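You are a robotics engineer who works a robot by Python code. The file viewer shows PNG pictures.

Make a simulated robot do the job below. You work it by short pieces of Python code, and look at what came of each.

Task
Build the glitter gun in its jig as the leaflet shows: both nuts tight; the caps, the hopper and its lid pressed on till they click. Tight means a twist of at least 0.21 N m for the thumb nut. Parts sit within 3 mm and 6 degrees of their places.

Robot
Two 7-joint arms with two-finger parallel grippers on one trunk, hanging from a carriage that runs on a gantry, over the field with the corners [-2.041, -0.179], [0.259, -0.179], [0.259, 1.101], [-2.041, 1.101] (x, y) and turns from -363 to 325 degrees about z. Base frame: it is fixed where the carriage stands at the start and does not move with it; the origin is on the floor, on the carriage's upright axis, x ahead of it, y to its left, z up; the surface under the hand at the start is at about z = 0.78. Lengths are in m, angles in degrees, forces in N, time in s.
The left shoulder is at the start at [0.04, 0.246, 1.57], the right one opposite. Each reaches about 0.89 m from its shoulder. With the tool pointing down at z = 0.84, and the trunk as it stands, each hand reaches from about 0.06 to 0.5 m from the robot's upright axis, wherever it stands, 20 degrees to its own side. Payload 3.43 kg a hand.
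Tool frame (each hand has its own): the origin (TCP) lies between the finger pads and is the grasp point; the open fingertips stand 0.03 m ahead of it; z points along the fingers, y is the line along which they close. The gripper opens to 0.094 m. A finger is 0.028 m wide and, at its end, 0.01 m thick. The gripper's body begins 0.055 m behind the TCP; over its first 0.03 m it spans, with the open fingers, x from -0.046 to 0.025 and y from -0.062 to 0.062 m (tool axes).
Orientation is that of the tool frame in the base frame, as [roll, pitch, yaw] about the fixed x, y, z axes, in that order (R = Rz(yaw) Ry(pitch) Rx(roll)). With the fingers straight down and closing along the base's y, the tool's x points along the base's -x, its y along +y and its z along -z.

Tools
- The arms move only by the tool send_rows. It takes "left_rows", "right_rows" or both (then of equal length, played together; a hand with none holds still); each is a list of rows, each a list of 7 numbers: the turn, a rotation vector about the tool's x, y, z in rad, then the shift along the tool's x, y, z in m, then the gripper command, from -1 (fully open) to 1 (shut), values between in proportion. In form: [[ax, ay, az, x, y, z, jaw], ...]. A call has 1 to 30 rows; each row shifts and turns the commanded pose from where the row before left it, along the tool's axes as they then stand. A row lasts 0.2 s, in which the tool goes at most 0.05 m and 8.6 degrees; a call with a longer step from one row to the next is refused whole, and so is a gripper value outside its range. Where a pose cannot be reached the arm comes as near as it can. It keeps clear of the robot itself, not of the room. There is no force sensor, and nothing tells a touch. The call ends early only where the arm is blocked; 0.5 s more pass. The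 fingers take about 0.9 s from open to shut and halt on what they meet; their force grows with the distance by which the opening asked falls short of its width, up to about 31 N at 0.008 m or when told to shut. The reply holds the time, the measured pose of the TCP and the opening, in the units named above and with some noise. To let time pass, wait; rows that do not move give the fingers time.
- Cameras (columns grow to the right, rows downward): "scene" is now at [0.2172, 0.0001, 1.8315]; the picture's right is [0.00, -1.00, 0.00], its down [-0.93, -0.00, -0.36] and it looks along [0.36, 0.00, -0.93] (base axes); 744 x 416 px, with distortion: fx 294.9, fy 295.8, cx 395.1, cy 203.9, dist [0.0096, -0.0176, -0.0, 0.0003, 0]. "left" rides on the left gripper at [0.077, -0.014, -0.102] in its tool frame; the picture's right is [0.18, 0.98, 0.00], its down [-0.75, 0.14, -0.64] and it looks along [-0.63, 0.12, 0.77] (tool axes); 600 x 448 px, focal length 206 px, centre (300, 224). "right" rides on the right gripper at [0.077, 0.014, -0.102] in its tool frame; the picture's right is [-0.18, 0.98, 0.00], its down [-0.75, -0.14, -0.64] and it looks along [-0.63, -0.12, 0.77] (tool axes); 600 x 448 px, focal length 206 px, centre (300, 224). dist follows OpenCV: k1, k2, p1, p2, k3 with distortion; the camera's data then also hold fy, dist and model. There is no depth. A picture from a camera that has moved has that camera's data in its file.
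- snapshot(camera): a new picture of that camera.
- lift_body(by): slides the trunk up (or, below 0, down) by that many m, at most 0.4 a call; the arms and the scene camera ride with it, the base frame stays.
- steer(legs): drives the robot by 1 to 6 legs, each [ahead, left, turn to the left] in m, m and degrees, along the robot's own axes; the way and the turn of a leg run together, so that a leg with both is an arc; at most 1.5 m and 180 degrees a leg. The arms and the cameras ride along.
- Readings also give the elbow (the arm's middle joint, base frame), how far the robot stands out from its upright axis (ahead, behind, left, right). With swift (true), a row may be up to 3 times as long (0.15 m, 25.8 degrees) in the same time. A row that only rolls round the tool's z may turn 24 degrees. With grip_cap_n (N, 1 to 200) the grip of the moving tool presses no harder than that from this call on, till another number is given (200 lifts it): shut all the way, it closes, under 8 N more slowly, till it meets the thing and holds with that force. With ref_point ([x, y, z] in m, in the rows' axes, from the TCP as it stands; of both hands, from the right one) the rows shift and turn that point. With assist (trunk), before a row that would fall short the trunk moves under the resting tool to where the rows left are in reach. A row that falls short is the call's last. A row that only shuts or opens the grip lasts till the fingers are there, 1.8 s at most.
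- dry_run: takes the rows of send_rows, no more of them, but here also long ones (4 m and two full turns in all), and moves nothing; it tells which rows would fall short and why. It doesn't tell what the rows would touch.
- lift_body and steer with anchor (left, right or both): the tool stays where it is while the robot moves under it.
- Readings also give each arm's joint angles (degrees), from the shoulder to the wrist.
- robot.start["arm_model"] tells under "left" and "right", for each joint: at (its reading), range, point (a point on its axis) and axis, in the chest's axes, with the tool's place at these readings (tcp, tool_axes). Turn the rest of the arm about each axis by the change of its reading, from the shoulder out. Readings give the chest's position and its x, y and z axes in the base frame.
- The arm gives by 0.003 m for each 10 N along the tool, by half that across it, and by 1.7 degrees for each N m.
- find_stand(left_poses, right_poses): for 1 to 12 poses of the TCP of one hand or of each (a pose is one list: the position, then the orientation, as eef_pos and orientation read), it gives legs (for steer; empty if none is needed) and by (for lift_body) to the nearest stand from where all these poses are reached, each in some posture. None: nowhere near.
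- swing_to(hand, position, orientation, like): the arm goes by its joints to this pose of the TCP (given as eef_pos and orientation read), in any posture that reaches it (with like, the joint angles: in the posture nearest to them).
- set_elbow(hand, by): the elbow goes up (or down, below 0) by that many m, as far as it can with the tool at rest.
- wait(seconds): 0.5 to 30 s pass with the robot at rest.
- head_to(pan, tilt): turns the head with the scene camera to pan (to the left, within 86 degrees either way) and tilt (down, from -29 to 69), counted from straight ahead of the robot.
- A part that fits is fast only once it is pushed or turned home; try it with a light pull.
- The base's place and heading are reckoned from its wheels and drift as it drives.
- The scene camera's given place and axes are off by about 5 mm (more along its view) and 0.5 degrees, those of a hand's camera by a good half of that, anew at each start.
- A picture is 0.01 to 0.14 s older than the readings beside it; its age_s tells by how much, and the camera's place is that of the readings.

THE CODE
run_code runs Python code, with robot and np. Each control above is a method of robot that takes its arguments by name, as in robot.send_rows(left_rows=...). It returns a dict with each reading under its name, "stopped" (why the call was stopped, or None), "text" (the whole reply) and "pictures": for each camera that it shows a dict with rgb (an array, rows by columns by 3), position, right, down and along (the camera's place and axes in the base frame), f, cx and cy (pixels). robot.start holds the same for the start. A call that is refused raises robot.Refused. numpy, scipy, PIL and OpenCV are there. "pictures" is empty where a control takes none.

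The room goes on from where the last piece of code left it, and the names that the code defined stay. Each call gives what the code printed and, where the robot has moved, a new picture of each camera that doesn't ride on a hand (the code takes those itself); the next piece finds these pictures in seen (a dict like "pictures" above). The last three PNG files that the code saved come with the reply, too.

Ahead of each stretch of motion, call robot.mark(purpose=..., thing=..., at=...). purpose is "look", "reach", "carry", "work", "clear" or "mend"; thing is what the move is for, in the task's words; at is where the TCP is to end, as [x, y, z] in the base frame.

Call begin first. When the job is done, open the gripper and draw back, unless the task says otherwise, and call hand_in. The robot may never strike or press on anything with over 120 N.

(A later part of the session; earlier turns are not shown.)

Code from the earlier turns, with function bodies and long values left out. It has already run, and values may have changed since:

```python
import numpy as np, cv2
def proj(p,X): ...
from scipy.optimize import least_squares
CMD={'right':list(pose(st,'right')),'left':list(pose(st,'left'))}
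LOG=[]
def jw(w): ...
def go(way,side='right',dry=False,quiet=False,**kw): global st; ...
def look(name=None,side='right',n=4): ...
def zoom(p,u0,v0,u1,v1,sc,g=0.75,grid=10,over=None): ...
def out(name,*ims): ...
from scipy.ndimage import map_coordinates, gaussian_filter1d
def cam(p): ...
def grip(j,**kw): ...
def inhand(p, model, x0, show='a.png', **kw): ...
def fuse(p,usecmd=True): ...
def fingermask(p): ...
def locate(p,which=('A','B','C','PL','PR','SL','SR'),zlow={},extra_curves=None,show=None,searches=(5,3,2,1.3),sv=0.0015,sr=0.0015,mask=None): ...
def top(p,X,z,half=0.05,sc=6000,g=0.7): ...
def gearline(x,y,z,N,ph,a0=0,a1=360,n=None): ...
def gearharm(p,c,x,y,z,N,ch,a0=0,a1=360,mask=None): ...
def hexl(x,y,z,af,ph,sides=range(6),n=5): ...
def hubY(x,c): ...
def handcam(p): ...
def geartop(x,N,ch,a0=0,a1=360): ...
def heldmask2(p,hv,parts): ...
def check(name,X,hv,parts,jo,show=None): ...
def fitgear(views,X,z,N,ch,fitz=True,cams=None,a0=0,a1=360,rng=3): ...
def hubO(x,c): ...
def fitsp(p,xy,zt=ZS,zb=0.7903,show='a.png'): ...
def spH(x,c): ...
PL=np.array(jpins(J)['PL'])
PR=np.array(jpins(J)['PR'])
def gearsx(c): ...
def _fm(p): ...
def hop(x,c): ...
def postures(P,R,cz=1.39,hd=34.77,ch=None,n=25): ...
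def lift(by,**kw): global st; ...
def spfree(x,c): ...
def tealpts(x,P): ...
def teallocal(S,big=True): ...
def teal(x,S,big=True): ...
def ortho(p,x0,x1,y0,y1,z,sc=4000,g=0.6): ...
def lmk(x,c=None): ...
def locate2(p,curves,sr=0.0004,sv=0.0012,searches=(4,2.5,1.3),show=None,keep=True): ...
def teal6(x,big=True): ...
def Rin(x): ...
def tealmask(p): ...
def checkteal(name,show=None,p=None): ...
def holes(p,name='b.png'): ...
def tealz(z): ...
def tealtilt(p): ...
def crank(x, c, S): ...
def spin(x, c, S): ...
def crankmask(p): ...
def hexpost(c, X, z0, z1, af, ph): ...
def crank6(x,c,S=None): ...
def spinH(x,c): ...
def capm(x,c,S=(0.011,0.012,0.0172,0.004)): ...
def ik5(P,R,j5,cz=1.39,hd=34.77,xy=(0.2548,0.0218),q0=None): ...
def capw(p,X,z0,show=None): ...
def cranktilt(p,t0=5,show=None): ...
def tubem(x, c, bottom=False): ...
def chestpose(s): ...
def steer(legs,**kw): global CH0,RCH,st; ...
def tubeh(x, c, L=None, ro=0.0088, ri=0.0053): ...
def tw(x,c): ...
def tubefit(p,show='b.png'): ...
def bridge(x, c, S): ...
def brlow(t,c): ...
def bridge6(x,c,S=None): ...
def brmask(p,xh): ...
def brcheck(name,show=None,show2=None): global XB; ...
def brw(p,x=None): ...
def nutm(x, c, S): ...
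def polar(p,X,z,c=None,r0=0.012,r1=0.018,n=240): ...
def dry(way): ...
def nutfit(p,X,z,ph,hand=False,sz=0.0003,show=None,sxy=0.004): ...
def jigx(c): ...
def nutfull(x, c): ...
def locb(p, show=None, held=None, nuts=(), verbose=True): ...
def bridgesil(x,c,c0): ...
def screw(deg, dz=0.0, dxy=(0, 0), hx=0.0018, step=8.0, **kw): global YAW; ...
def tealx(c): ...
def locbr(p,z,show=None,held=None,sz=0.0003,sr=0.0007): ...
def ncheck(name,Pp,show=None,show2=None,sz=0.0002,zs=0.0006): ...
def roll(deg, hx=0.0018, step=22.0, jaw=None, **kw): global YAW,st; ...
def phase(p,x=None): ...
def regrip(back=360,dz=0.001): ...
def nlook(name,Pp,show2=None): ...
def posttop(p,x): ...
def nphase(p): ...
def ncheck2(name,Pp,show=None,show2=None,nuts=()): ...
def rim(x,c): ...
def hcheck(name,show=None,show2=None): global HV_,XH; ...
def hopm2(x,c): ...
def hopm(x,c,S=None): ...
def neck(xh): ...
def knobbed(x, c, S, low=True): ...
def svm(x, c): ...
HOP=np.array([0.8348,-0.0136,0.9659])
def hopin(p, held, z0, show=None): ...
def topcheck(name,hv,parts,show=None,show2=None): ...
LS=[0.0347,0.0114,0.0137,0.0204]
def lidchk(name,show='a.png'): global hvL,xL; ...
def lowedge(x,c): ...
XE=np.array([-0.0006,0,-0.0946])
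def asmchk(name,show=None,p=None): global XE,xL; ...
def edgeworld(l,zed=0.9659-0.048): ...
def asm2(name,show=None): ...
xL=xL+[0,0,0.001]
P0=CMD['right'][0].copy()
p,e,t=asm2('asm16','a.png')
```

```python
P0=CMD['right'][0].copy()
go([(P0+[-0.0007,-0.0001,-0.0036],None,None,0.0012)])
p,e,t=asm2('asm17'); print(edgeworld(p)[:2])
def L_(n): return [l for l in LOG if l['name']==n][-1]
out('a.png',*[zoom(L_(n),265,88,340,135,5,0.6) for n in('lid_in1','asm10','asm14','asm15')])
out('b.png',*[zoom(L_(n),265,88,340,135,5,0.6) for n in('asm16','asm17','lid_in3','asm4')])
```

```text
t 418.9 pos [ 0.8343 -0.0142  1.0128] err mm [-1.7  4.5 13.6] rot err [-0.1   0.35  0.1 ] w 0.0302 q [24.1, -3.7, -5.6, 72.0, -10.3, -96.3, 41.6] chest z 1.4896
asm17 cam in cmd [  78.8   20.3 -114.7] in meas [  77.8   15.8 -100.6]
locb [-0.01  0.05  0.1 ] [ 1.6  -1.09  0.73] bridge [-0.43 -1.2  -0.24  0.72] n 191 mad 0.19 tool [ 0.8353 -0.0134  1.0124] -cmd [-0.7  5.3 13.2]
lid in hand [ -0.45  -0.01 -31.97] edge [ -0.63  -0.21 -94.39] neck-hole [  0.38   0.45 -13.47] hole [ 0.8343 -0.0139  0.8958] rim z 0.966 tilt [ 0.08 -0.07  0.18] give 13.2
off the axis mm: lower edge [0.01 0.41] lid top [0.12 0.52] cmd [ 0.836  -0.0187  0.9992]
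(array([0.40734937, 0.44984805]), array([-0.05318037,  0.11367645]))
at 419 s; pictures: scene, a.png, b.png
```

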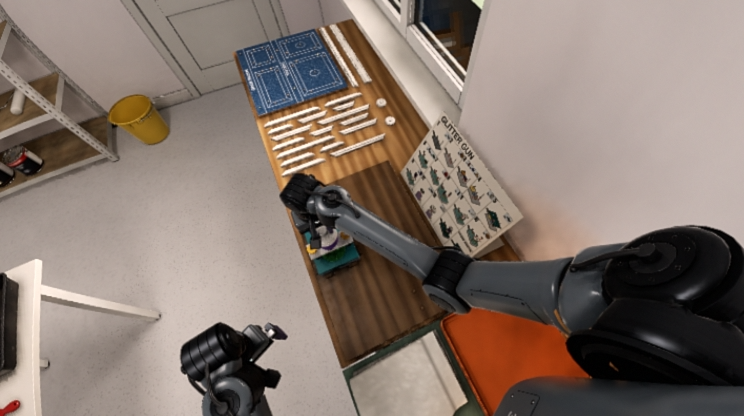

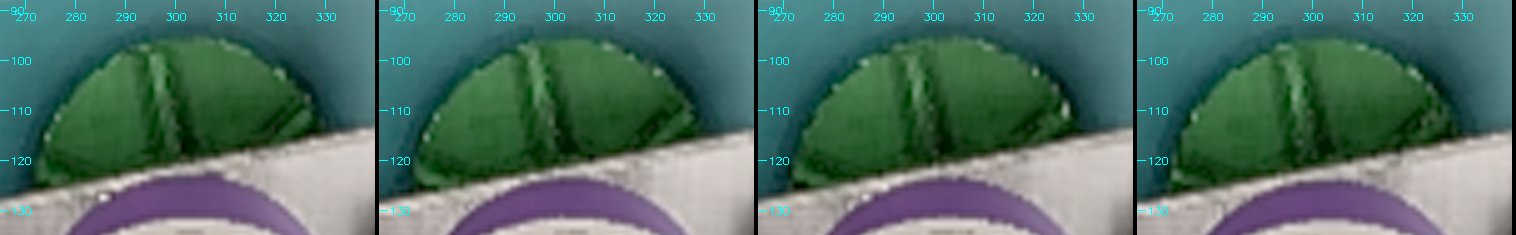

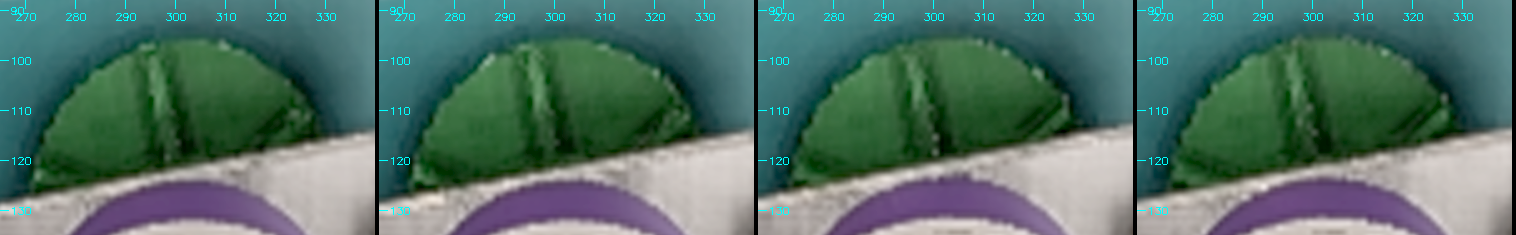

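```python
go([(np.array([0.8375,-0.0184,1.0075]),None,None,0.003),(np.array([0.8377,-0.0183,1.0115]),None,None,0.002)])
xL=xL+[0,0,-0.002]
p,e,t=asm2('asm18','a.png'); print(edgeworld(p)[:2])
```

```text
t 420.4 pos [ 0.8329 -0.0148  1.0145] err mm [-4.8  3.5  3. ] rot err [-0.1   0.45 -0.  ] w 0.0302 q [24.1, -3.7, -5.4, 72.5, -10.2, -96.9, 41.5] chest z 1.4895
asm18 cam in cmd [  81.2   17.3 -106. ] in meas [  77.2   13.6 -102.4]
locb [-0.02  0.06  0.1 ] [ 1.65  0.71 -0.64] bridge [-0.43 -1.32 -0.31  0.88] n 190 mad 0.21 tool [ 0.8345 -0.0145  1.0145] -cmd [-3.2  3.8  3. ]
lid in hand [  0.33   0.67 -34.12] edge [ -1.05  -0.74 -96.54] neck-hole [ -1.46  -1.61 -13.54] hole [ 0.8343 -0.0141  0.8958] rim z 0.966 tilt [-0.02  0.06  0.09] give 2.98
off the axis mm: lower edge [-1.41 -1.25] lid top [0.03 0.18] cmd [ 0.8377 -0.0183  1.0115]
(array([0.26911248, 0.12033506]), array([-0.19142577, -0.34186902]))
at 420 s; pictures: scene, a.png
```

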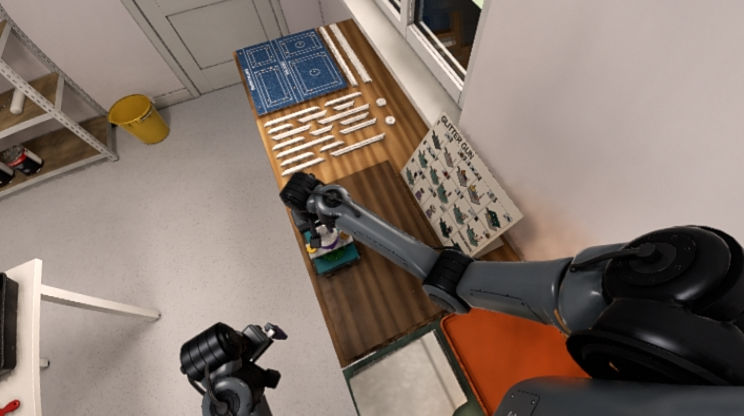

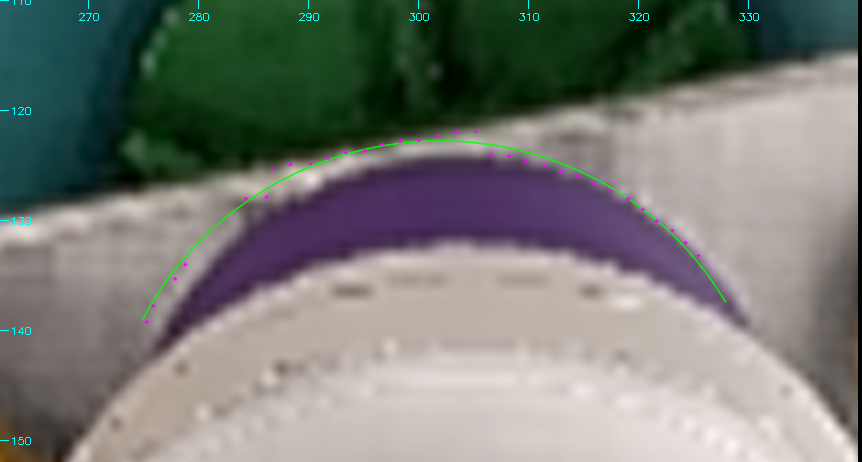

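```python
P0=CMD['right'][0].copy()
go([(P0+[0.0002,0.00055,0.0],None,jw(0.027),0.002)])
XE=np.array([xL[0]-0.0003,0.0,XE[2]]); xL=xL+[-0.0002,-0.0005,0]
p,e,t=asm2('asm19','a.png'); print(edgeworld(p)[:2])
```

```text
t 421.2 pos [ 0.8333 -0.0146  1.0152] err mm [-4.6  3.2  3.7] rot err [-0.1   0.45 -0.  ] w 0.0275 q [24.2, -3.8, -5.5, 72.3, -10.2, -96.8, 41.5] chest z 1.4892
asm19 cam in cmd [  81.1   18.4 -105.2] in meas [  77.3   15.  -100.9]
locb [-0.01  0.04  0.12] [ 1.67 -0.07  0.39] bridge [-0.48 -1.26 -0.26  0.84] n 200 mad 0.24 tool [ 0.8348 -0.0136  1.0147] -cmd [-3.1  4.2  3.2]
lid in hand [ -0.06  -0.42 -34.48] edge [ -0.08  -0.48 -96.9 ] neck-hole [  0.26   0.01 -13.68] hole [ 0.8343 -0.014   0.8958] rim z 0.9658 tilt [0.03 0.06 0.11] give 3.2
off the axis mm: lower edge [-0.07 -0.04] lid top [ 0.02 -0.02] cmd [ 0.8379 -0.0178  1.0115]
(array([0.29405292, 0.01129156]), array([-0.21709357, -0.3841905 ]))
at 421 s; pictures: scene, a.png
```

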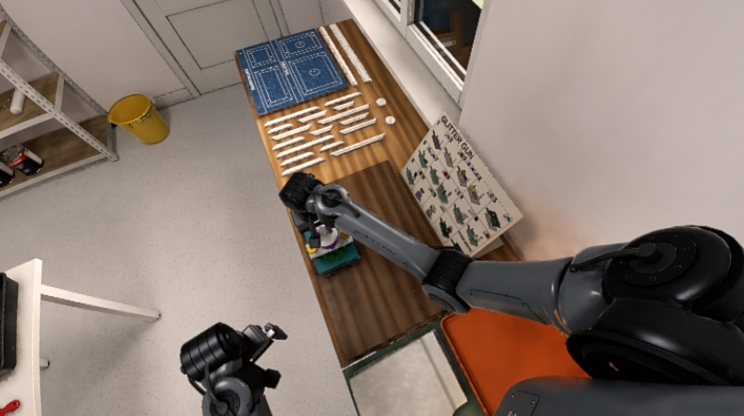

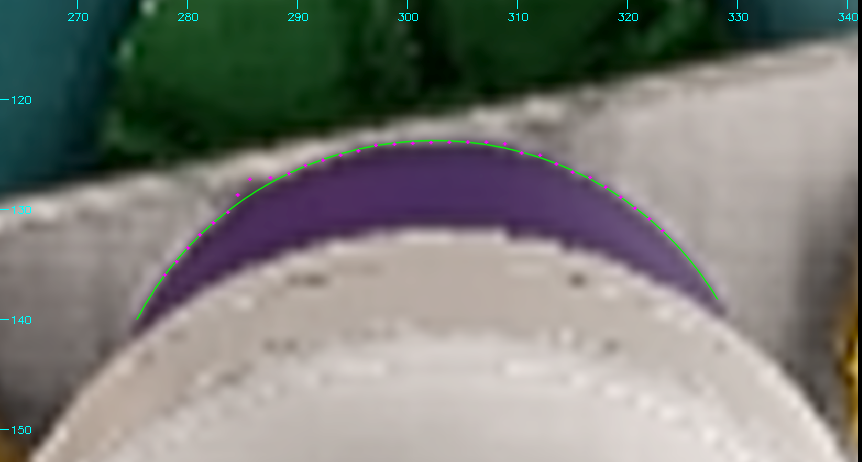

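```python
P0=CMD['right'][0].copy()
grip(1.0,grip_cap_n=1.0)
p,e,t=asm2('asm20'); print(edgeworld(p)[:2])
```

```text
t 422.9 pos [ 0.8334 -0.0148  1.0153] err mm [-4.5  3.   3.8] rot err [-0.1   0.45 -0.  ] w 0.0232 q [24.2, -3.8, -5.4, 72.3, -10.2, -96.9, 41.5] chest z 1.4892
asm20 cam in cmd [  81.    18.2 -105.3] in meas [  77.3   15.  -100.9]
locb [-0.01  0.05  0.12] [ 1.67 -0.06  0.74] bridge [-0.5  -1.3  -0.28  1.25] n 202 mad 0.19 tool [ 0.8349 -0.0137  1.0151] -cmd [-3.   4.   3.6]
lid in hand [ -0.05   0.02 -34.54] edge [ -0.1   -0.14 -96.96] neck-hole [  0.29   0.23 -13.32] hole [ 0.8343 -0.014   0.8958] rim z 0.9662 tilt [0.05 0.07 0.1 ] give 3.62
off the axis mm: lower edge [-0.03  0.19] lid top [0.11 0.3 ] cmd [ 0.8379 -0.0178  1.0115]
(array([0.41797769, 0.22933953]), array([-0.10596233, -0.20715581]))
at 423 s; pictures: scene
```

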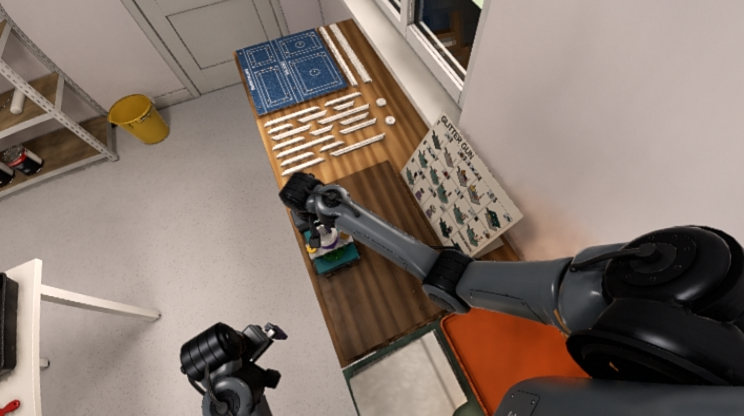

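```python
def relz(la,lb):
    # height change of the camera between two pictures, from the scale of the bridge and nuts in them
    m=np.zeros((448,600),np.uint8); m[100:180,232:372]=1
    m[heldmask2(lb,np.array([xL[0],xL[1],xL[2]-LS[3]]),[(0.038,0,0.021)])|_fm(lb)]=0
    m[heldmask2(lb,np.array([xL[0],xL[1],XE[2]]),[(0.032,0,0.048)])]=0
    m[:118,262:340]=0
    c=cam(la); vv,uu=np.nonzero(m)
    D=(uu[:,None]-c['cx'])/c['f']*c['right']+(vv[:,None]-c['cy'])/c['f']*c['down']+c['along']
    X=c['position']+D*((0.900-c['position'][2])/D[:,2])[:,None]
    keep=(np.abs(X[:,0]-0.8345)<0.028)&(np.abs(X[:,1]+0.014)<0.072); X=X[keep]; uu=uu[keep]; vv=vv[keep]
    ga=cv2.GaussianBlur(la['rgb'].astype(np.float32).mean(2),(0,0),1.0); gb=cv2.GaussianBlur(lb['rgb'].astype(np.float32).mean(2),(0,0),1.0)
    def f(x):
        uv=proj(dict(c,position=c['position']+x[:3]*1e-3),X); return map_coordinates(gb,[uv[:,1],uv[:,0]],order=3)*x[3]-ga[vv,uu]
    return least_squares(f,[0,0,0,1.0],loss='soft_l1',f_scale=3).x
P0=CMD['right'][0].copy()
go([(P0+[0,-0.0001,0.0011],None,1.0,0.0004)])
p,e,t=asm2('asm21'); print(edgeworld(p)[:2])
print('camera shift mm',np.round(relz(L_('asm20'),p),2),'check',np.round(relz(L_('asm17'),L_('asm18')),2))
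```

```text
t 423.7 pos [ 0.8339 -0.0143  1.0153] err mm [-4.   3.6  2.7] rot err [-0.1   0.45 -0.  ] w 0.0232 q [24.2, -3.8, -5.4, 72.5, -10.2, -97.0, 41.5] chest z 1.4892
asm21 cam in cmd [  81.    17.8 -104.9] in meas [  77.8   14.  -101.6]
locb [-0.01  0.04  0.12] [1.55 0.23 0.76] bridge [-0.45 -1.43 -0.29  0.73] n 195 mad 0.24 tool [ 0.8348 -0.0139  1.0159] -cmd [-3.1  3.9  3.3]
lid in hand [ -0.09  -0.03 -34.53] edge [ -0.23  -0.24 -96.94] neck-hole [  0.17   0.1  -12.52] hole [ 0.8343 -0.0142  0.8958] rim z 0.967 tilt [0.07 0.02 0.09] give 3.31
off the axis mm: lower edge [-0.15  0.06] lid top [0.02 0.2 ] cmd [ 0.8379 -0.0179  1.0126]
(array([0.46666796, 0.07146384]), array([-0.01410877, -0.50081471]))
camera shift mm [0.25 0.   0.3  1.01] check [-0.42 -0.78  0.07  1.01]
at 424 s; pictures: scene
```

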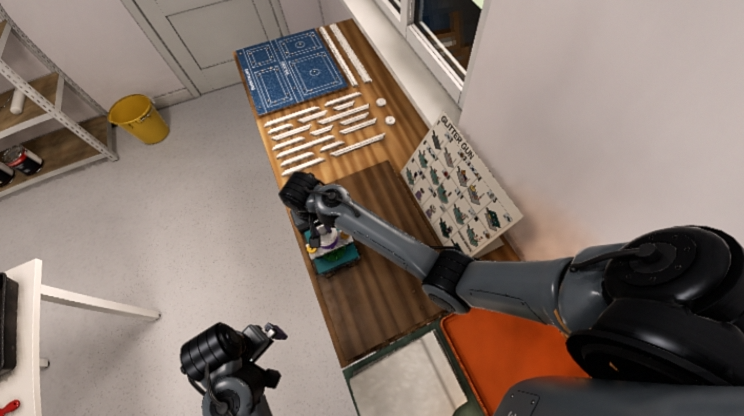

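```python
def relz(la,lb,rot=False):
    m=np.zeros((448,600),np.uint8); m[60:225,228:376]=1
    for l in(la,lb):
        m[heldmask2(l,np.array([0,0,-0.057]),[(0.039,0,0.027)])|_fm(l)]=0
        m[heldmask2(l,np.array([0,0,-0.099]),[(0.033,0,0.05)])]=0
    c=cam(la); vv,uu=np.nonzero(m)
    D=(uu[:,None]-c['cx'])/c['f']*c['right']+(vv[:,None]-c['cy'])/c['f']*c['down']+c['along']
    def at(z): return c['position']+D*((z-c['position'][2])/D[:,2])[:,None]
    X=at(0.8958); Xn=at(0.911); Xt=at(0.8285)
    nut=(np.hypot(Xn[:,0]-PR[0],Xn[:,1]-PR[1])<0.0165)|(np.hypot(Xn[:,0]-PL[0],Xn[:,1]-PL[1])<0.0165)
    br=(np.abs(X[:,0]-0.8345)<0.027)&(np.abs(X[:,1]+0.014)<0.071)
    X[nut]=Xn[nut]; keep=nut|br
    X=X[keep]; uu=uu[keep]; vv=vv[keep]
    ga=cv2.GaussianBlur(la['rgb'].astype(np.float64).mean(2),(0,0),1.0); gb=cv2.GaussianBlur(lb['rgb'].astype(np.float64).mean(2),(0,0),1.0)
    def f(x):
        uv=proj(dict(c,position=c['position']+(x[:3]-10)*1e-3),X); return map_coordinates(gb,[uv[:,1],uv[:,0]],order=3)*x[3]-ga[vv,uu]
    x=least_squares(f,[10,10,10,1.0],loss='soft_l1',f_scale=3,diff_step=1e-3).x
    return np.round(x[:3]-10,2)
for a,b in[('asm17','asm18'),('asm18','asm19'),('asm19','asm20'),('asm20','asm21'),('asm14','asm15'),('asm15','asm16'),('asm16','asm17'),('asm17','lid_in3'),('asm17','asm4'),('asm17','asm10'),('asm17','asm5'),('asm17','asm19'),('asm17','asm21')]:
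    print(a,b,relz(L_(a),L_(b)))
```

```text
asm17 asm18 [-1.08 -1.19  2.24]
asm18 asm19 [0.35 1.03 0.31]
asm19 asm20 [ 0.   -0.11  0.05]
asm20 asm21 [ 0.06 -0.06  1.17]
asm14 asm15 [-0.11  0.13 -1.56]
asm15 asm16 [ 0.04  0.09 -0.14]
asm16 asm17 [ 0.1  -0.   -0.11]
asm17 lid_in3 [ 0.97 -0.25  0.71]
asm17 asm4 [ 0.3  -0.15  0.24]
asm17 asm10 [-0.03 -0.43  0.22]
asm17 asm5 [-0.1  -0.82  0.15]
asm17 asm19 [-0.75 -0.18  2.62]
asm17 asm21 [-0.68 -0.35  3.83]
at 424 s; pictures: none, as the robot has not moved
```

```python
def edgeprof(l):
    g=l['rgb'].astype(float).mean(2); res=[]
    c=np.array([303.,156.])
    for a in np.radians(np.arange(-44,45,4)):
        r=np.arange(15,40,0.05); u=c[0]+r*np.sin(a); v=c[1]-r*np.cos(a)
        s=np.mean([map_coordinates(g,[v+k*np.sin(a),u+k*np.cos(a)],order=3) for k in(-.7,0,.7)],0); d=gaussian_filter1d(s,12,order=1)
        i1=np.argmin(np.where((r>22)&(r<30.5),d,0)); i2=np.argmax(np.where((r>r[i1]+1.5)&(r<36),d,0))
        res.append((r[i1],r[i2]))
    return np.array(res)
ref=edgeprof(L_('asm19'))
for n in['lid_in1','lid_in2','lid_in3','lid_pull','lid_re0','asm2','asm7','asm12','asm13','asm14','asm15','asm16','asm17','asm18','asm19','asm20','asm21']:
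    q=edgeprof(L_(n))-ref
    A_=np.c_[np.cos(np.radians(np.arange(-44,45,4))),np.sin(np.radians(np.arange(-44,45,4)))]
    print(n.ljust(9),'lid edge (up,right)',np.round(np.linalg.lstsq(A_,q[:,0],rcond=None)[0],2),'hopper edge',np.round(np.linalg.lstsq(A_,q[:,1],rcond=None)[0],2),'width',round(np.median(q[:,1]-q[:,0]),2))
out('a.png',*[zoom(L_(n),268,112,338,150,11,0.7) for n in('asm20','asm21')])
```

```text
lid_in1   lid edge (up,right) [0.19 0.36] hopper edge [0.85 0.27] width 0.8
lid_in2   lid edge (up,right) [0.21 0.34] hopper edge [ 0.51 -0.03] width 0.25
lid_in3   lid edge (up,right) [0.27 0.38] hopper edge [0.48 0.24] width 0.3
lid_pull  lid edge (up,right) [0.2  0.41] hopper edge [0.09 0.24] width 0.15
lid_re0   lid edge (up,right) [0.2  0.37] hopper edge [0.01 0.37] width 0.05
asm2      lid edge (up,right) [0.19 0.36] hopper edge [0.19 0.31] width 0.1
asm7      lid edge (up,right) [0.2  0.36] hopper edge [0.06 0.37] width 0.1
asm12     lid edge (up,right) [0.21 0.31] hopper edge [0.01 0.19] width -0.05
asm13     lid edge (up,right) [0.22 0.31] hopper edge [-0.02  0.24] width 0.0
asm14     lid edge (up,right) [0.3 0.2] hopper edge [0.16 0.23] width 0.0
asm15     lid edge (up,right) [-0.31  0.27] hopper edge [0.   0.49] width 0.3
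asm16     lid edge (up,right) [-0.34  0.32] hopper edge [0.01 0.18] width 0.3
asm17     lid edge (up,right) [-0.36  0.29] hopper edge [-0.05  0.36] width 0.35
asm18     lid edge (up,right) [-0.43  1.01] hopper edge [-0.42  0.99] width 0.2
asm19     lid edge (up,right) [0. 0.] hopper edge [0. 0.] width 0.0
asm20     lid edge (up,right) [0.17 0.39] hopper edge [0.06 0.55] width -0.1
asm21     lid edge (up,right) [0.21 0.36] hopper edge [-0.01  0.17] width 0.0
at 424 s; pictures: a.png
```

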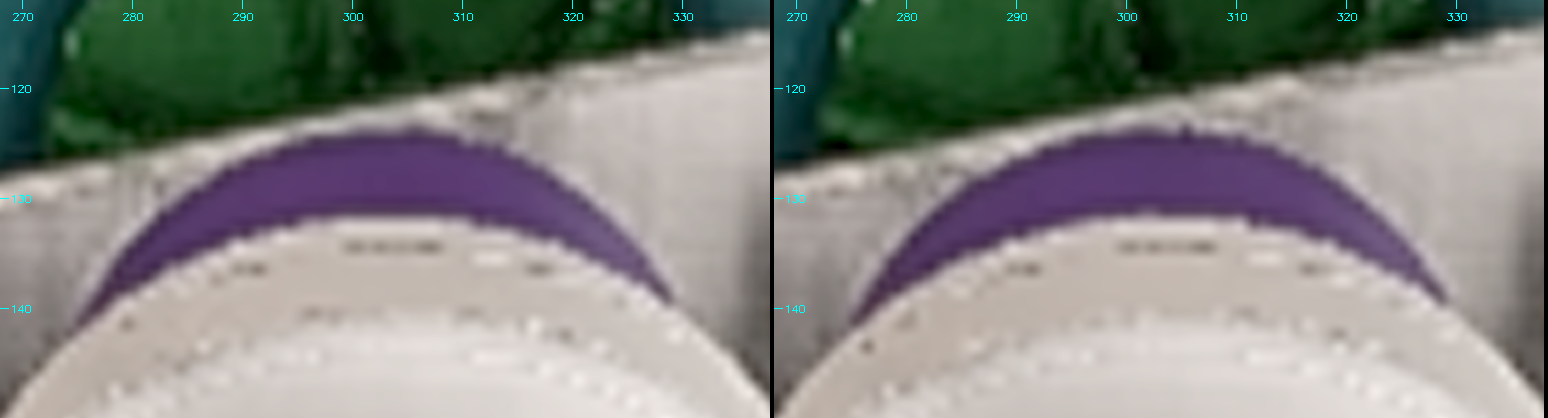

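```python
grip(jw(0.029))
p,e,t=asm2('asm22','a.png'); print(edgeworld(p)[:2]); print(relz(L_('asm21'),p))
for l in LOG:
    if l['name'] and 0.010<l['w']<0.03 and 'meas' in l and 0.85<l['meas'][0][2]<0.90 and np.hypot(l['meas'][0][0]-0.87,l['meas'][0][1]+0.014)<0.08:
        print(l['name'],'w',l['w'],'meas-cmd',np.round((l['meas'][0]-l['cmd'][0])*1e3,1),'meas',np.round(l['meas'][0],4))
```

```text
t 424.5 pos [ 0.8338 -0.0143  1.0153] err mm [-4.1  3.6  2.7] rot err [-0.1   0.45 -0.  ] w 0.0294 q [24.2, -3.8, -5.4, 72.5, -10.2, -97.0, 41.5] chest z 1.4892
asm22 cam in cmd [  81.1   17.8 -104.9] in meas [  77.8   14.  -101.6]
locb [-0.01  0.04  0.11] [1.52 0.17 0.94] bridge [-0.48 -1.51 -0.29  0.61] n 200 mad 0.24 tool [ 0.8347 -0.014   1.0161] -cmd [-3.2  3.9  3.5]
lid in hand [ -0.15  -0.31 -34.54] edge [ -0.19  -0.35 -96.95] neck-hole [  0.14   0.08 -12.36] hole [ 0.8343 -0.0142  0.8958] rim z 0.9671 tilt [0.08 0.03 0.08] give 3.48
off the axis mm: lower edge [-0.22 -0.  ] lid top [-0.16 -0.04] cmd [ 0.8379 -0.0179  1.0126]
(array([ 0.43996578, -0.00211214]), array([-0.06412512, -0.64797217]))
[-0.02  0.03 -0.01]
c2 w 0.0201 meas-cmd [-2.4 -0.6 -3.1] meas [ 0.9493 -0.0157  0.8993]
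c4 w 0.0201 meas-cmd [-2.8 -0.7 -2.3] meas [ 0.9484 -0.0139  0.8859]
d4 w 0.0206 meas-cmd [-1.4 -1.4 -3. ] meas [ 0.8797 -0.0138  0.871 ]
d5 w 0.0206 meas-cmd [-0.5 -0.8 -2.5] meas [ 0.8784 -0.0135  0.8671]
d6 w 0.0206 meas-cmd [-0.2 -1.7 -0.2] meas [ 0.8787 -0.0144  0.857 ]
d6b w 0.0206 meas-cmd [-0.2 -1.7 -0.2] meas [ 0.8787 -0.0144  0.857 ]
d7 w 0.0206 meas-cmd [-1.2 -0.5 -0.9] meas [ 0.8777 -0.0132  0.8503]
e5 w 0.0207 meas-cmd [-1.  -0.2 -2.2] meas [ 0.8335 -0.0073  0.8963]
e6 w 0.0207 meas-cmd [-1.2 -1.2 -1.8] meas [ 0.8335 -0.0081  0.8866]
e7 w 0.0207 meas-cmd [-2.1 -0.7 -0.4] meas [ 0.8328 -0.0074  0.8551]
f5 w 0.0229 meas-cmd [-2.  -1.8 -2.9] meas [ 0.9482 -0.0141  0.8986]
f6 w 0.0229 meas-cmd [-1.7 -1.1  0.7] meas [ 0.9489 -0.0125  0.8544]
h4 w 0.0225 meas-cmd [-0.3 -0.  -1.9] meas [ 0.8795 -0.0129  0.879 ]
h5 w 0.0225 meas-cmd [-0.1 -1.1 -3.2] meas [ 0.8784 -0.0141  0.8721]
h6 w 0.0225 meas-cmd [-1.1 -0.5 -1.7] meas [ 0.8782 -0.014   0.8617]
h7 w 0.0225 meas-cmd [-0.8 -0.4 -1.9] meas [ 0.8784 -0.0135  0.8501]
i7 w 0.015 meas-cmd [-0.6 -0.9 -1.7] meas [ 0.8341 -0.0116  0.8751]
i8 w 0.015 meas-cmd [-0.6 -0.2 -2. ] meas [ 0.8339 -0.011   0.8645]
j6 w 0.0165 meas-cmd [-1.5  0.1 -0.5] meas [0.833  0.0421 0.866 ]
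k9 w 0.0165 meas-cmd [-3.1 -0.7 -0.7] meas [ 0.834  -0.0708  0.8638]
k10 w 0.0297 meas-cmd [-3.2 -0.9 -0.7] meas [ 0.8339 -0.071   0.8638]
m11 w 0.0175 meas-cmd [-4.   0.5 -1.4] meas [ 0.9048 -0.0107  0.8628]
o5 w 0.0285 meas-cmd [-3.3 -0.2 -1.7] meas [ 0.836  -0.0148  0.8945]
o6 w 0.0285 meas-cmd [-2.6  0.9 -1.8] meas [ 0.8347 -0.0137  0.8916]
o7 w 0.0285 meas-cmd [-3.3  0.5 -2.3] meas [ 0.8337 -0.0144  0.8725]
p6 w 0.0208 meas-cmd [-2.9  1.  -0.7] meas [ 0.949  -0.015   0.8926]
p8 w 0.0212 meas-cmd [-2.7  1.2  5. ] meas [ 0.9492 -0.0148  0.8863]
p9 w 0.0219 meas-cmd [-2.5  0.5 -2.3] meas [ 0.9494 -0.0155  0.8905]
p10 w 0.0219 meas-cmd [-2.7  0.  -1.4] meas [ 0.9492 -0.016   0.8964]
q5 w 0.0208 meas-cmd [-4.4  2.2 -2. ] meas [ 0.8333 -0.0139  0.8962]
q6 w 0.0208 meas-cmd [-3.9  2.9 -0.9] meas [ 0.833  -0.0133  0.8873]
q7 w 0.021 meas-cmd [-2.7  3.2  6.9] meas [ 0.8342 -0.013   0.8846]
q8 w 0.0218 meas-cmd [-4.   0.1 -1.9] meas [ 0.8329 -0.0161  0.8923]
at 425 s; pictures: scene, a.png
```

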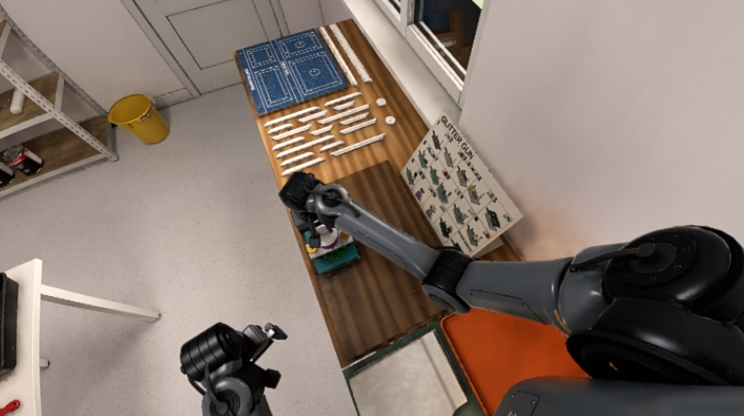

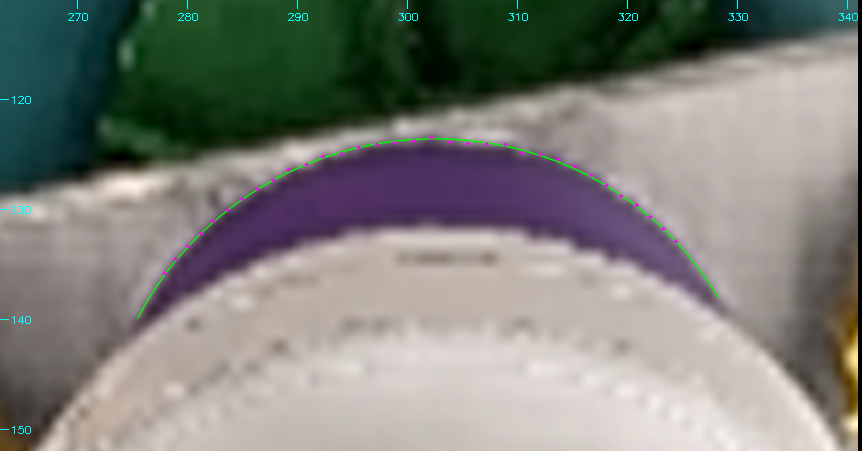

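```python
robot.mark(purpose='mend',thing='hopper',at=[float(HOP[0]),float(HOP[1]),float(HOP[2]+0.049)])
P0=CMD['right'][0].copy(); print(P0)
way=[(P0+[0,-0.0002,0.012],None,1.0,0.005),(np.array([0.8379,-0.0181,1.066]),None,1.0,0.015),(np.array([0.8379,-0.0181,1.036]),None,1.0,0.012),(np.array([0.8379,-0.0181,1.027]),None,1.0,0.0045)]
dry(way)
```

```text
[ 0.8379  -0.01785  1.0126 ]
11 every row is in reach
at 425 s; pictures: scene
```

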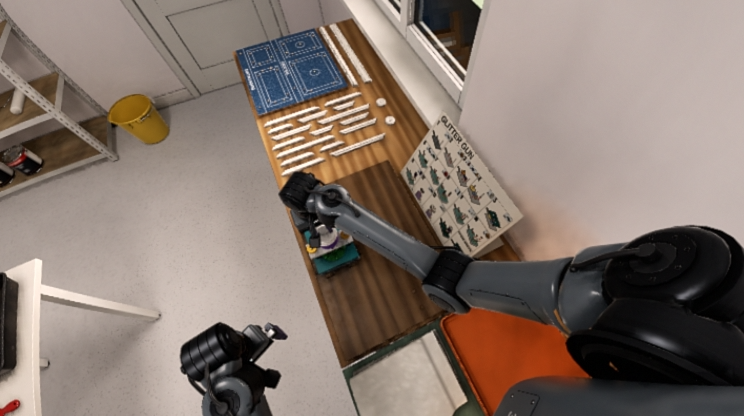

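```python
grip(1.0,grip_cap_n=200)
go(way[:2])
pt=look('asm_top',n=6)
go(way[2:])
XE=np.array([-0.0002,-0.0001,XE[2]])
p,e,t=asm2('asm23')
out('a.png',zoom(pt,235,90,370,190,8,0.7))
```

```text
t 425.3 pos [ 0.8339 -0.0143  1.0153] err mm [-4.   3.6  2.7] rot err [-0.1   0.45 -0.  ] w 0.0222 q [24.2, -3.8, -5.4, 72.5, -10.2, -97.1, 41.4] chest z 1.4892
t 427.0 pos [ 0.8334 -0.0147  1.0692] err mm [-4.5  3.4  3.2] rot err [-0.1   0.45 -0.  ] w 0.0222 q [25.1, -4.9, -4.3, 79.5, -10.1, -105.1, 40.5] chest z 1.4892
asm_top cam in cmd [  80.5   18.1 -104.9] in meas [  76.8   14.5 -101.1]
t 428.2 pos [ 0.833  -0.0159  1.0303] err mm [-4.9  2.2  3.3] rot err [-0.1   0.45 -0.  ] w 0.0222 q [24.1, -4.0, -5.2, 74.8, -9.7, -99.3, 40.8] chest z 1.4892
asm23 cam in cmd [  80.9   17.  -104.8] in meas [  76.8   14.6 -100.9]
locb [-0.01  0.05  0.1 ] [1.03 1.07 2.05] bridge [-0.48 -1.05 -0.3   1.27] n 204 mad 0.23 tool [ 0.8344 -0.0143  1.0316] -cmd [-3.5  3.8  4.6]
lid in hand [ -0.14  -0.07 -34.63] edge [ -0.21  -0.26 -97.05] neck-hole [-0.06 -0.97  3.03] hole [ 0.8343 -0.0138  0.8958] rim z 0.9825 tilt [-0.05 -0.01  0.06] give 4.57
off the axis mm: lower edge [-0.42 -0.94] lid top [-0.36 -0.71] cmd [ 0.8379 -0.0181  1.027 ]
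at 428 s; pictures: scene, a.png
```

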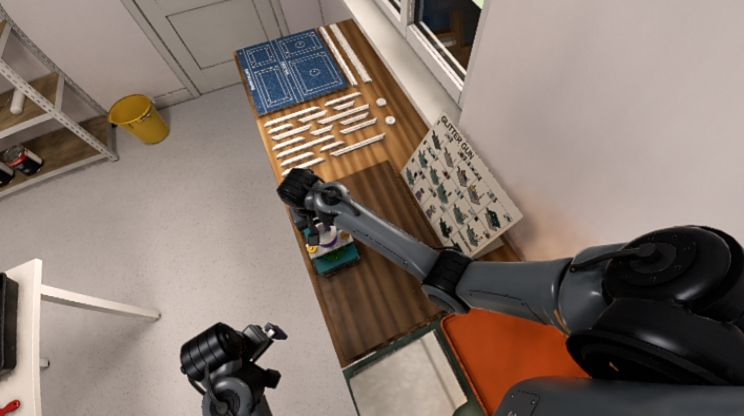

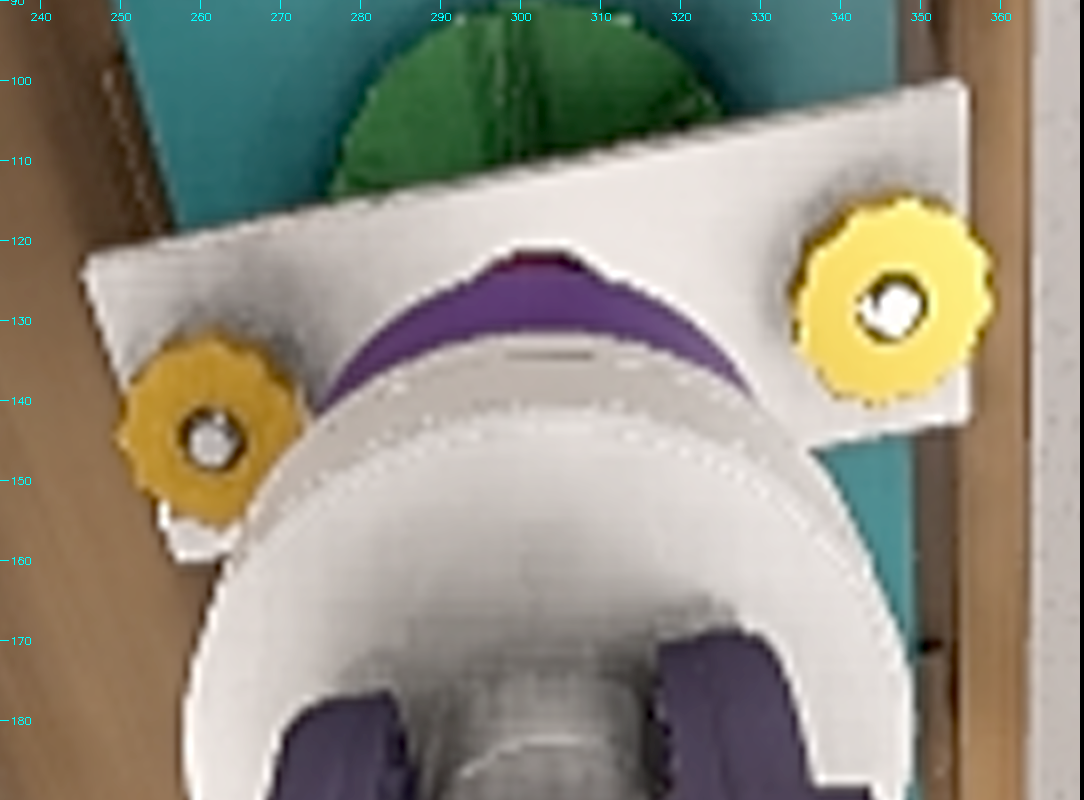

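```python
P0=CMD['right'][0].copy()
go([(P0+[0.00025,0.0005,-0.0018],None,None,0.002)])
p,e,t=asm2('asm24')
if np.abs(e).max()<0.55:
    P0=CMD['right'][0].copy()
    go([(P0+[0,0,-0.0118],None,None,0.003)])
    p,e,t=asm2('asm25')
```

```text
t 428.7 pos [ 0.833  -0.0146  1.0293] err mm [-5.1  3.   4.1] rot err [-0.1   0.45 -0.  ] w 0.0222 q [24.3, -4.0, -5.3, 74.4, -9.6, -99.1, 40.8] chest z 1.4892
asm24 cam in cmd [  81.4   18.2 -104.8] in meas [  77.1   15.  -100.1]
locb [-0.01  0.05  0.1 ] [2.66 0.24 2.35] bridge [-0.15 -1.01 -0.28  1.16] n 201 mad 0.22 tool [ 0.8352 -0.0134  1.0296] -cmd [-2.9  4.2  4.4]
lid in hand [ -0.13  -0.07 -34.65] edge [ -0.2   -0.26 -97.07] neck-hole [-0.35 -0.1   1.1 ] hole [ 0.8346 -0.0137  0.8958] rim z 0.9806 tilt [-0.06  0.31  0.12] give 4.44
off the axis mm: lower edge [-0.51 -0.06] lid top [-0.1   0.19] cmd [ 0.8382 -0.0176  1.0252]
t 429.7 pos [ 0.834  -0.0153  1.0174] err mm [-4.1  2.3  4. ] rot err [-0.1   0.45 -0.  ] w 0.0222 q [24.3, -3.8, -5.4, 72.7, -9.5, -97.3, 40.8] chest z 1.4892
asm25 cam in cmd [  80.1   15.8 -105.6] in meas [  76.8   13.3 -101. ]
locb [-0.01  0.04  0.11] [1.62 1.73 1.58] bridge [-0.24 -1.37 -0.2   0.31] n 198 mad 0.19 tool [ 0.8356 -0.0141  1.018 ] -cmd [-2.5  3.5  4.6]
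lid in hand [ -0.14  -0.06 -34.64] edge [ -0.25  -0.31 -97.06] neck-hole [  0.27  -0.38 -10.58] hole [ 0.8345 -0.0141  0.8958] rim z 0.9689 tilt [0.01 0.24 0.17] give 4.56
off the axis mm: lower edge [ 0.07 -0.36] lid top [ 0.44 -0.13] cmd [ 0.8382 -0.0176  1.0134]
at 430 s; pictures: scene
```

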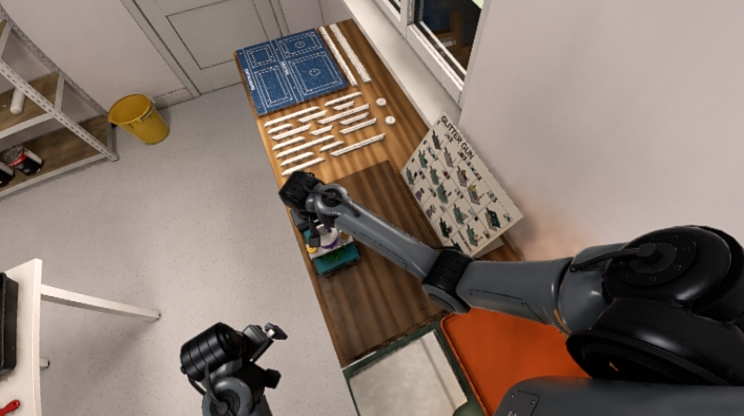

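```python
P0=CMD['right'][0].copy()
go([(P0+[-0.0001,0.0001,-0.0017],None,None,0.001)])
grip(jw(0.030))
p,e,t=asm2('asm26'); print(edgeworld(p)[:2], relz(L_('asm17'),p))
```

```text
t 430.4 pos [ 0.8341 -0.0146  1.0156] err mm [-4.   2.9  3.9] rot err [-0.2   0.35  0.1 ] w 0.0222 q [24.3, -3.8, -5.7, 72.3, -9.4, -97.0, 41.0] chest z 1.4892
t 431.1 pos [ 0.8339 -0.0131  1.0165] err mm [-4.1  4.4  4.8] rot err [-0.2   0.35  0.1 ] w 0.0302 q [24.3, -3.7, -5.8, 72.1, -9.4, -96.9, 41.0] chest z 1.4892
asm26 cam in cmd [  80.8   19.1 -105.2] in meas [  77.3   14.5 -100. ]
locb [0.   0.06 0.08] [ 1.55 -0.1   0.61] bridge [-0.35 -1.31 -0.23  0.71] n 189 mad 0.21 tool [ 0.835  -0.0128  1.0151] -cmd [-3.1  4.7  3.4]
lid in hand [  0.    -0.64 -33.42] edge [ -0.05  -0.67 -95.84] neck-hole [  0.26   0.33 -12.22] hole [ 0.8344 -0.0141  0.8958] rim z 0.9673 tilt [-0.11  0.11  0.14] give 3.39
off the axis mm: lower edge [-0.04  0.35] lid top [0.13 0.5 ] cmd [ 0.838  -0.0175  1.0117]
(array([0.64930407, 0.35043512]), array([ 0.27301784, -0.10457186])) [-0.69  0.33  2.73]
at 431 s; pictures: scene
```

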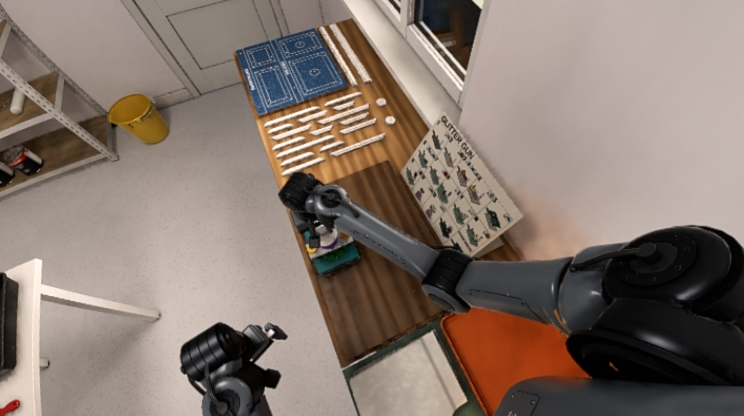

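```python
robot.mark(purpose='work',thing='hopper',at=[float(HOP[0]),float(HOP[1]),float(HOP[2]+0.046)])
def height(name):
    global xL
    p=look(name,n=8)
    xL=inhand(p,lambda x,c:knobbed(x[:3],c,LS),xL,masks=[_fm(p)],searches=(4,3,2,1.3),sig=[.004,.004,.004],show=None,verbose=False)
    r=relz(L_('asm17'),p); w=r+(xL*1e3-[-0.45,-0.01,-31.97])
    print('   ',name,'cmd',np.round(p['cmd'][0]*1e3,1),'camera',r,'lid in hand',np.round(xL*1e3,2),'LID vs home',np.round(w,2)); return w
prof=[]
for i,dz in enumerate([0.0022,0.0007,0.0007,0.0007,0.0007,0.0007]):
    P0=CMD['right'][0].copy()
    go([(P0+[-0.00007 if i else 0,0,-dz],None,None,0.0011)],quiet=True)
    if i==0: xL=xL+[0,0,0.001]
    w=height('prs%d'%i); prof.append(w)
    if w[2]<0.35: break
```

```text
prs0 cam in cmd [  79.7   18.9 -104.1] in meas [ 76.8  14.8 -99.3]
    prs0 cmd [ 838.   -17.5 1009.5] camera [-0.58  0.33  1.68] lid in hand [ -0.07  -0.63 -32.42] LID vs home [-0.2  -0.29  1.23]
prs1 cam in cmd [  79.6   18.5 -104.7] in meas [ 76.9  14.6 -99.3]
    prs1 cmd [ 838.   -17.5 1008.8] camera [-0.4   0.4   1.48] lid in hand [ -0.1   -0.64 -32.23] LID vs home [-0.05 -0.23  1.22]
prs2 cam in cmd [  80.    19.9 -107.2] in meas [  77.8   16.8 -101.5]
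    prs2 cmd [ 837.9  -17.5 1008.1] camera [-0.44  0.21  1.22] lid in hand [ -0.11  -0.61 -32.13] LID vs home [-0.1  -0.39  1.06]
prs3 cam in cmd [  80.4   19.9 -107.8] in meas [  77.7   16.8 -101.7]
    prs3 cmd [ 837.8  -17.5 1007.4] camera [-0.19  0.3   0.85] lid in hand [ -0.12  -0.63 -32.15] LID vs home [ 0.14 -0.32  0.67]
prs4 cam in cmd [  80.9   16.8 -107.1] in meas [  77.7   13.3 -101.3]
    prs4 cmd [ 837.8  -17.5 1006.7] camera [-0.75  0.08  0.21] lid in hand [  0.32  -0.48 -32.09] LID vs home [ 0.02 -0.39  0.09]
at 433 s; pictures: scene
```

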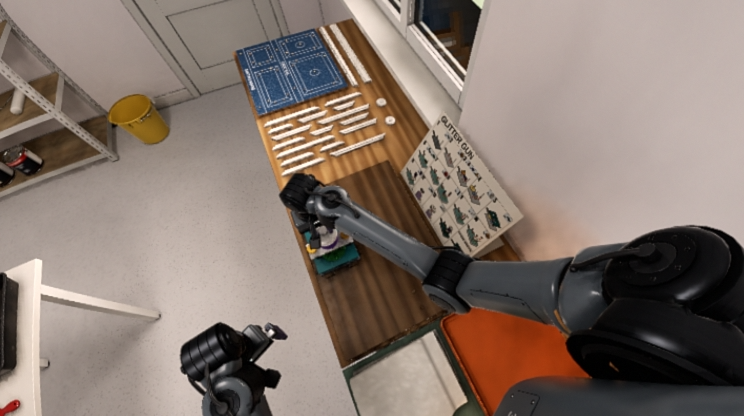

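```python
P0=CMD['right'][0].copy()
go([(P0+[-0.00005,0,-0.0012],None,None,0.0006)],quiet=True)
w=height('prs5')
lift(0.006)
xL=xL+[0,0,-0.002]
w=height('prs6')
```

```text
prs5 cam in cmd [  79.9   18.7 -110.3] in meas [  77.5   14.9 -103.2]
    prs5 cmd [ 837.7  -17.5 1005.5] camera [-0.55  0.12  0.17] lid in hand [  0.33  -0.41 -32.12] LID vs home [ 0.23 -0.28  0.02]
lift None chest [0.2514, -0.1011, 1.4926] tcp [0.8348, -0.0145, 1.0139] err [-2.9  3.   2.4] [24.3, -3.6, -6.2, 71.5, -8.0, -96.1, 40.0]
prs6 cam in cmd [  80.3   17.3 -105.1] in meas [  78.    14.1 -102.2]
    prs6 cmd [ 837.7  -17.5 1011.5] camera [-0.83  0.01  1.68] lid in hand [  0.28  -0.51 -33.67] LID vs home [-0.1  -0.49 -0.02]
at 435 s; pictures: scene
```

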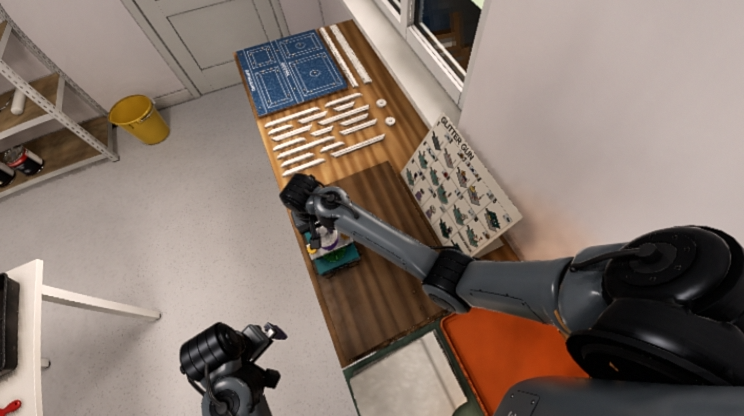

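```python
import linecache
ks=[k for k in linecache.cache if not k.endswith('.py') or 'piece' in k or 'code' in k]
print(len(ks),ks[:3],ks[-3:])
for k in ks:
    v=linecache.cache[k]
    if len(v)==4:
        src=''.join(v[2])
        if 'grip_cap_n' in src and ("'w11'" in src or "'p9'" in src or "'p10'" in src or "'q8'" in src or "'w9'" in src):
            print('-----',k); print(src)
for n in['w7','w8','w9','w10','w11','x0']:
    l=L_(n); x=inhand(l,hopm,[0,0,{'w11':-0.012,'x0':-0.0457}.get(n,-0.0053),0,0],masks=[_fm(l)],searches=(3,2,1.3),sig=[.002,.002,.003,.001,.001],show=None,verbose=False)
    print(n,'hopper in hand',np.round(x*1e3,2),'cmd',np.round(l['cmd'][0]*1e3,1),'camera vs w10',relz(L_('w10'),l) if n!='x0' else '')
```

```text
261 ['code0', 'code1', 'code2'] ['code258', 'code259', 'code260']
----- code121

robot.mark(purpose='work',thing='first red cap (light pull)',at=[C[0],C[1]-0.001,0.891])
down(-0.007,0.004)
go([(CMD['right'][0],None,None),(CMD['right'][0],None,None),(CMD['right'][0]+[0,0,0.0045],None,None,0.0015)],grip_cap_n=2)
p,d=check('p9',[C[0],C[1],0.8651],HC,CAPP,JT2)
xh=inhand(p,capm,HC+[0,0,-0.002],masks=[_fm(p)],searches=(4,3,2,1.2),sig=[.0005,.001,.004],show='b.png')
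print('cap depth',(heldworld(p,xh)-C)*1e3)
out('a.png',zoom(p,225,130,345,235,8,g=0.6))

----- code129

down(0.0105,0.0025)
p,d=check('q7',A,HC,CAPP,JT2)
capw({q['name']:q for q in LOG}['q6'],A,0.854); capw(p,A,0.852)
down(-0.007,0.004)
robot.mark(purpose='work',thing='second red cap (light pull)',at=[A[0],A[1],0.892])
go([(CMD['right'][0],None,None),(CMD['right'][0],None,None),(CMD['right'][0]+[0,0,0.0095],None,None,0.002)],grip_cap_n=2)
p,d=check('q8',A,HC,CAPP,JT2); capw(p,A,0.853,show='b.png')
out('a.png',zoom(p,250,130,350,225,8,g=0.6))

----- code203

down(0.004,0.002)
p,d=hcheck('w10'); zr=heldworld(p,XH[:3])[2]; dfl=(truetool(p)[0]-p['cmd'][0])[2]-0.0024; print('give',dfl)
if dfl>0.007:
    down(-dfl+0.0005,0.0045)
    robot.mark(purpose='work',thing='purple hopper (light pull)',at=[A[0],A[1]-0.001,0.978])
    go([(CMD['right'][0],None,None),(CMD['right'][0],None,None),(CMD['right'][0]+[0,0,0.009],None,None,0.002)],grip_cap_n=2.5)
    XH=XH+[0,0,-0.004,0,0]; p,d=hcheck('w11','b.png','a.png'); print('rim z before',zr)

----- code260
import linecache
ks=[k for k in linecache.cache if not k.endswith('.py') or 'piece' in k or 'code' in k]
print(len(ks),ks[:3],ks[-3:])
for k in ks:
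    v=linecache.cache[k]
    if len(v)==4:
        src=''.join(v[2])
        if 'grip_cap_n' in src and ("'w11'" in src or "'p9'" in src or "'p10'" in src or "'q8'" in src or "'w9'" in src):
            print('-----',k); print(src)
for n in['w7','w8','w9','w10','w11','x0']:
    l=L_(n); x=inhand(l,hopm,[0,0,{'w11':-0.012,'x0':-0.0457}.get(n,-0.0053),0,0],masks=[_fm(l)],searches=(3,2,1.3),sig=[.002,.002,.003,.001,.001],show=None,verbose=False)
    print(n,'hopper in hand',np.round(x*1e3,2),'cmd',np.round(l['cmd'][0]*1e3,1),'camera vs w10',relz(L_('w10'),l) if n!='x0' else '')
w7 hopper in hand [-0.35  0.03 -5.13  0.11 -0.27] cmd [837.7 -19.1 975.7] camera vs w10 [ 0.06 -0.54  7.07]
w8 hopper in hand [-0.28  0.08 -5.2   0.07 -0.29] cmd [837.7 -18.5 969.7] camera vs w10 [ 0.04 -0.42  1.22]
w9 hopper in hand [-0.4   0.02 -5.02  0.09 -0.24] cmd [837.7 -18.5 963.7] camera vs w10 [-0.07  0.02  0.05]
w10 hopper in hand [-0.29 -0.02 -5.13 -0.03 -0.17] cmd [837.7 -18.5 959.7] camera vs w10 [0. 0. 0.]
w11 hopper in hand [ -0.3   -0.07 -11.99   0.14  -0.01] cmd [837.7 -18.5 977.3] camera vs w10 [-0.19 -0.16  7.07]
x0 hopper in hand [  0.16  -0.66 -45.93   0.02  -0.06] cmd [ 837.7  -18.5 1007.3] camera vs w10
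at 435 s; pictures: none, as the robot has not moved
```

```python
P0=CMD['right'][0].copy()
go([(P0+[0,-0.0003,0.0008],None,None,0.0008)],quiet=True)
xL=xL+[0,0.0003,-0.0008]
w=height('prs7')
```

```text
prs7 cam in cmd [  81.1   19.1 -105. ] in meas [  77.5   15.  -101.2]
    prs7 cmd [ 837.7  -17.8 1012.3] camera [-0.96  0.21  3.19] lid in hand [  0.55  -0.66 -35.11] LID vs home [ 0.04 -0.44  0.05]
at 435 s; pictures: scene
```

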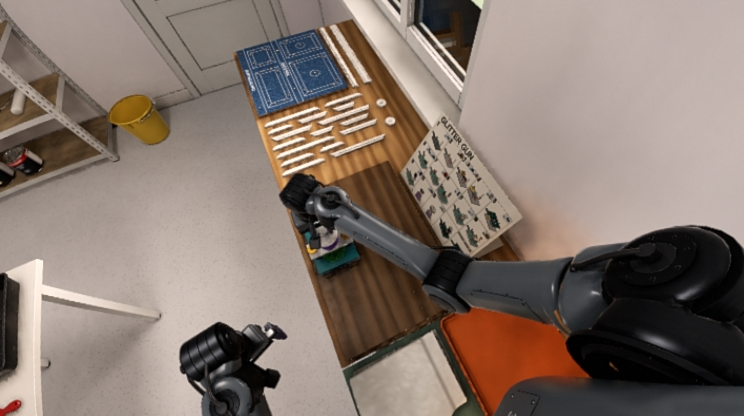

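```python
P0=CMD['right'][0].copy()
go([(P0+[0.0001,-0.0005,0.0],None,None,0.0008)],quiet=True)
xL=xL+[0,0.0005,0]
w=height('prs8')
```

```text
prs8 cam in cmd [  81.    18.2 -105.2] in meas [  77.1   15.3 -103.1]
    prs8 cmd [ 837.8  -18.3 1012.3] camera [-1.6 -1.   3.3] lid in hand [  1.1    0.58 -35.12] LID vs home [-0.05 -0.41  0.15]
at 436 s; pictures: scene
```

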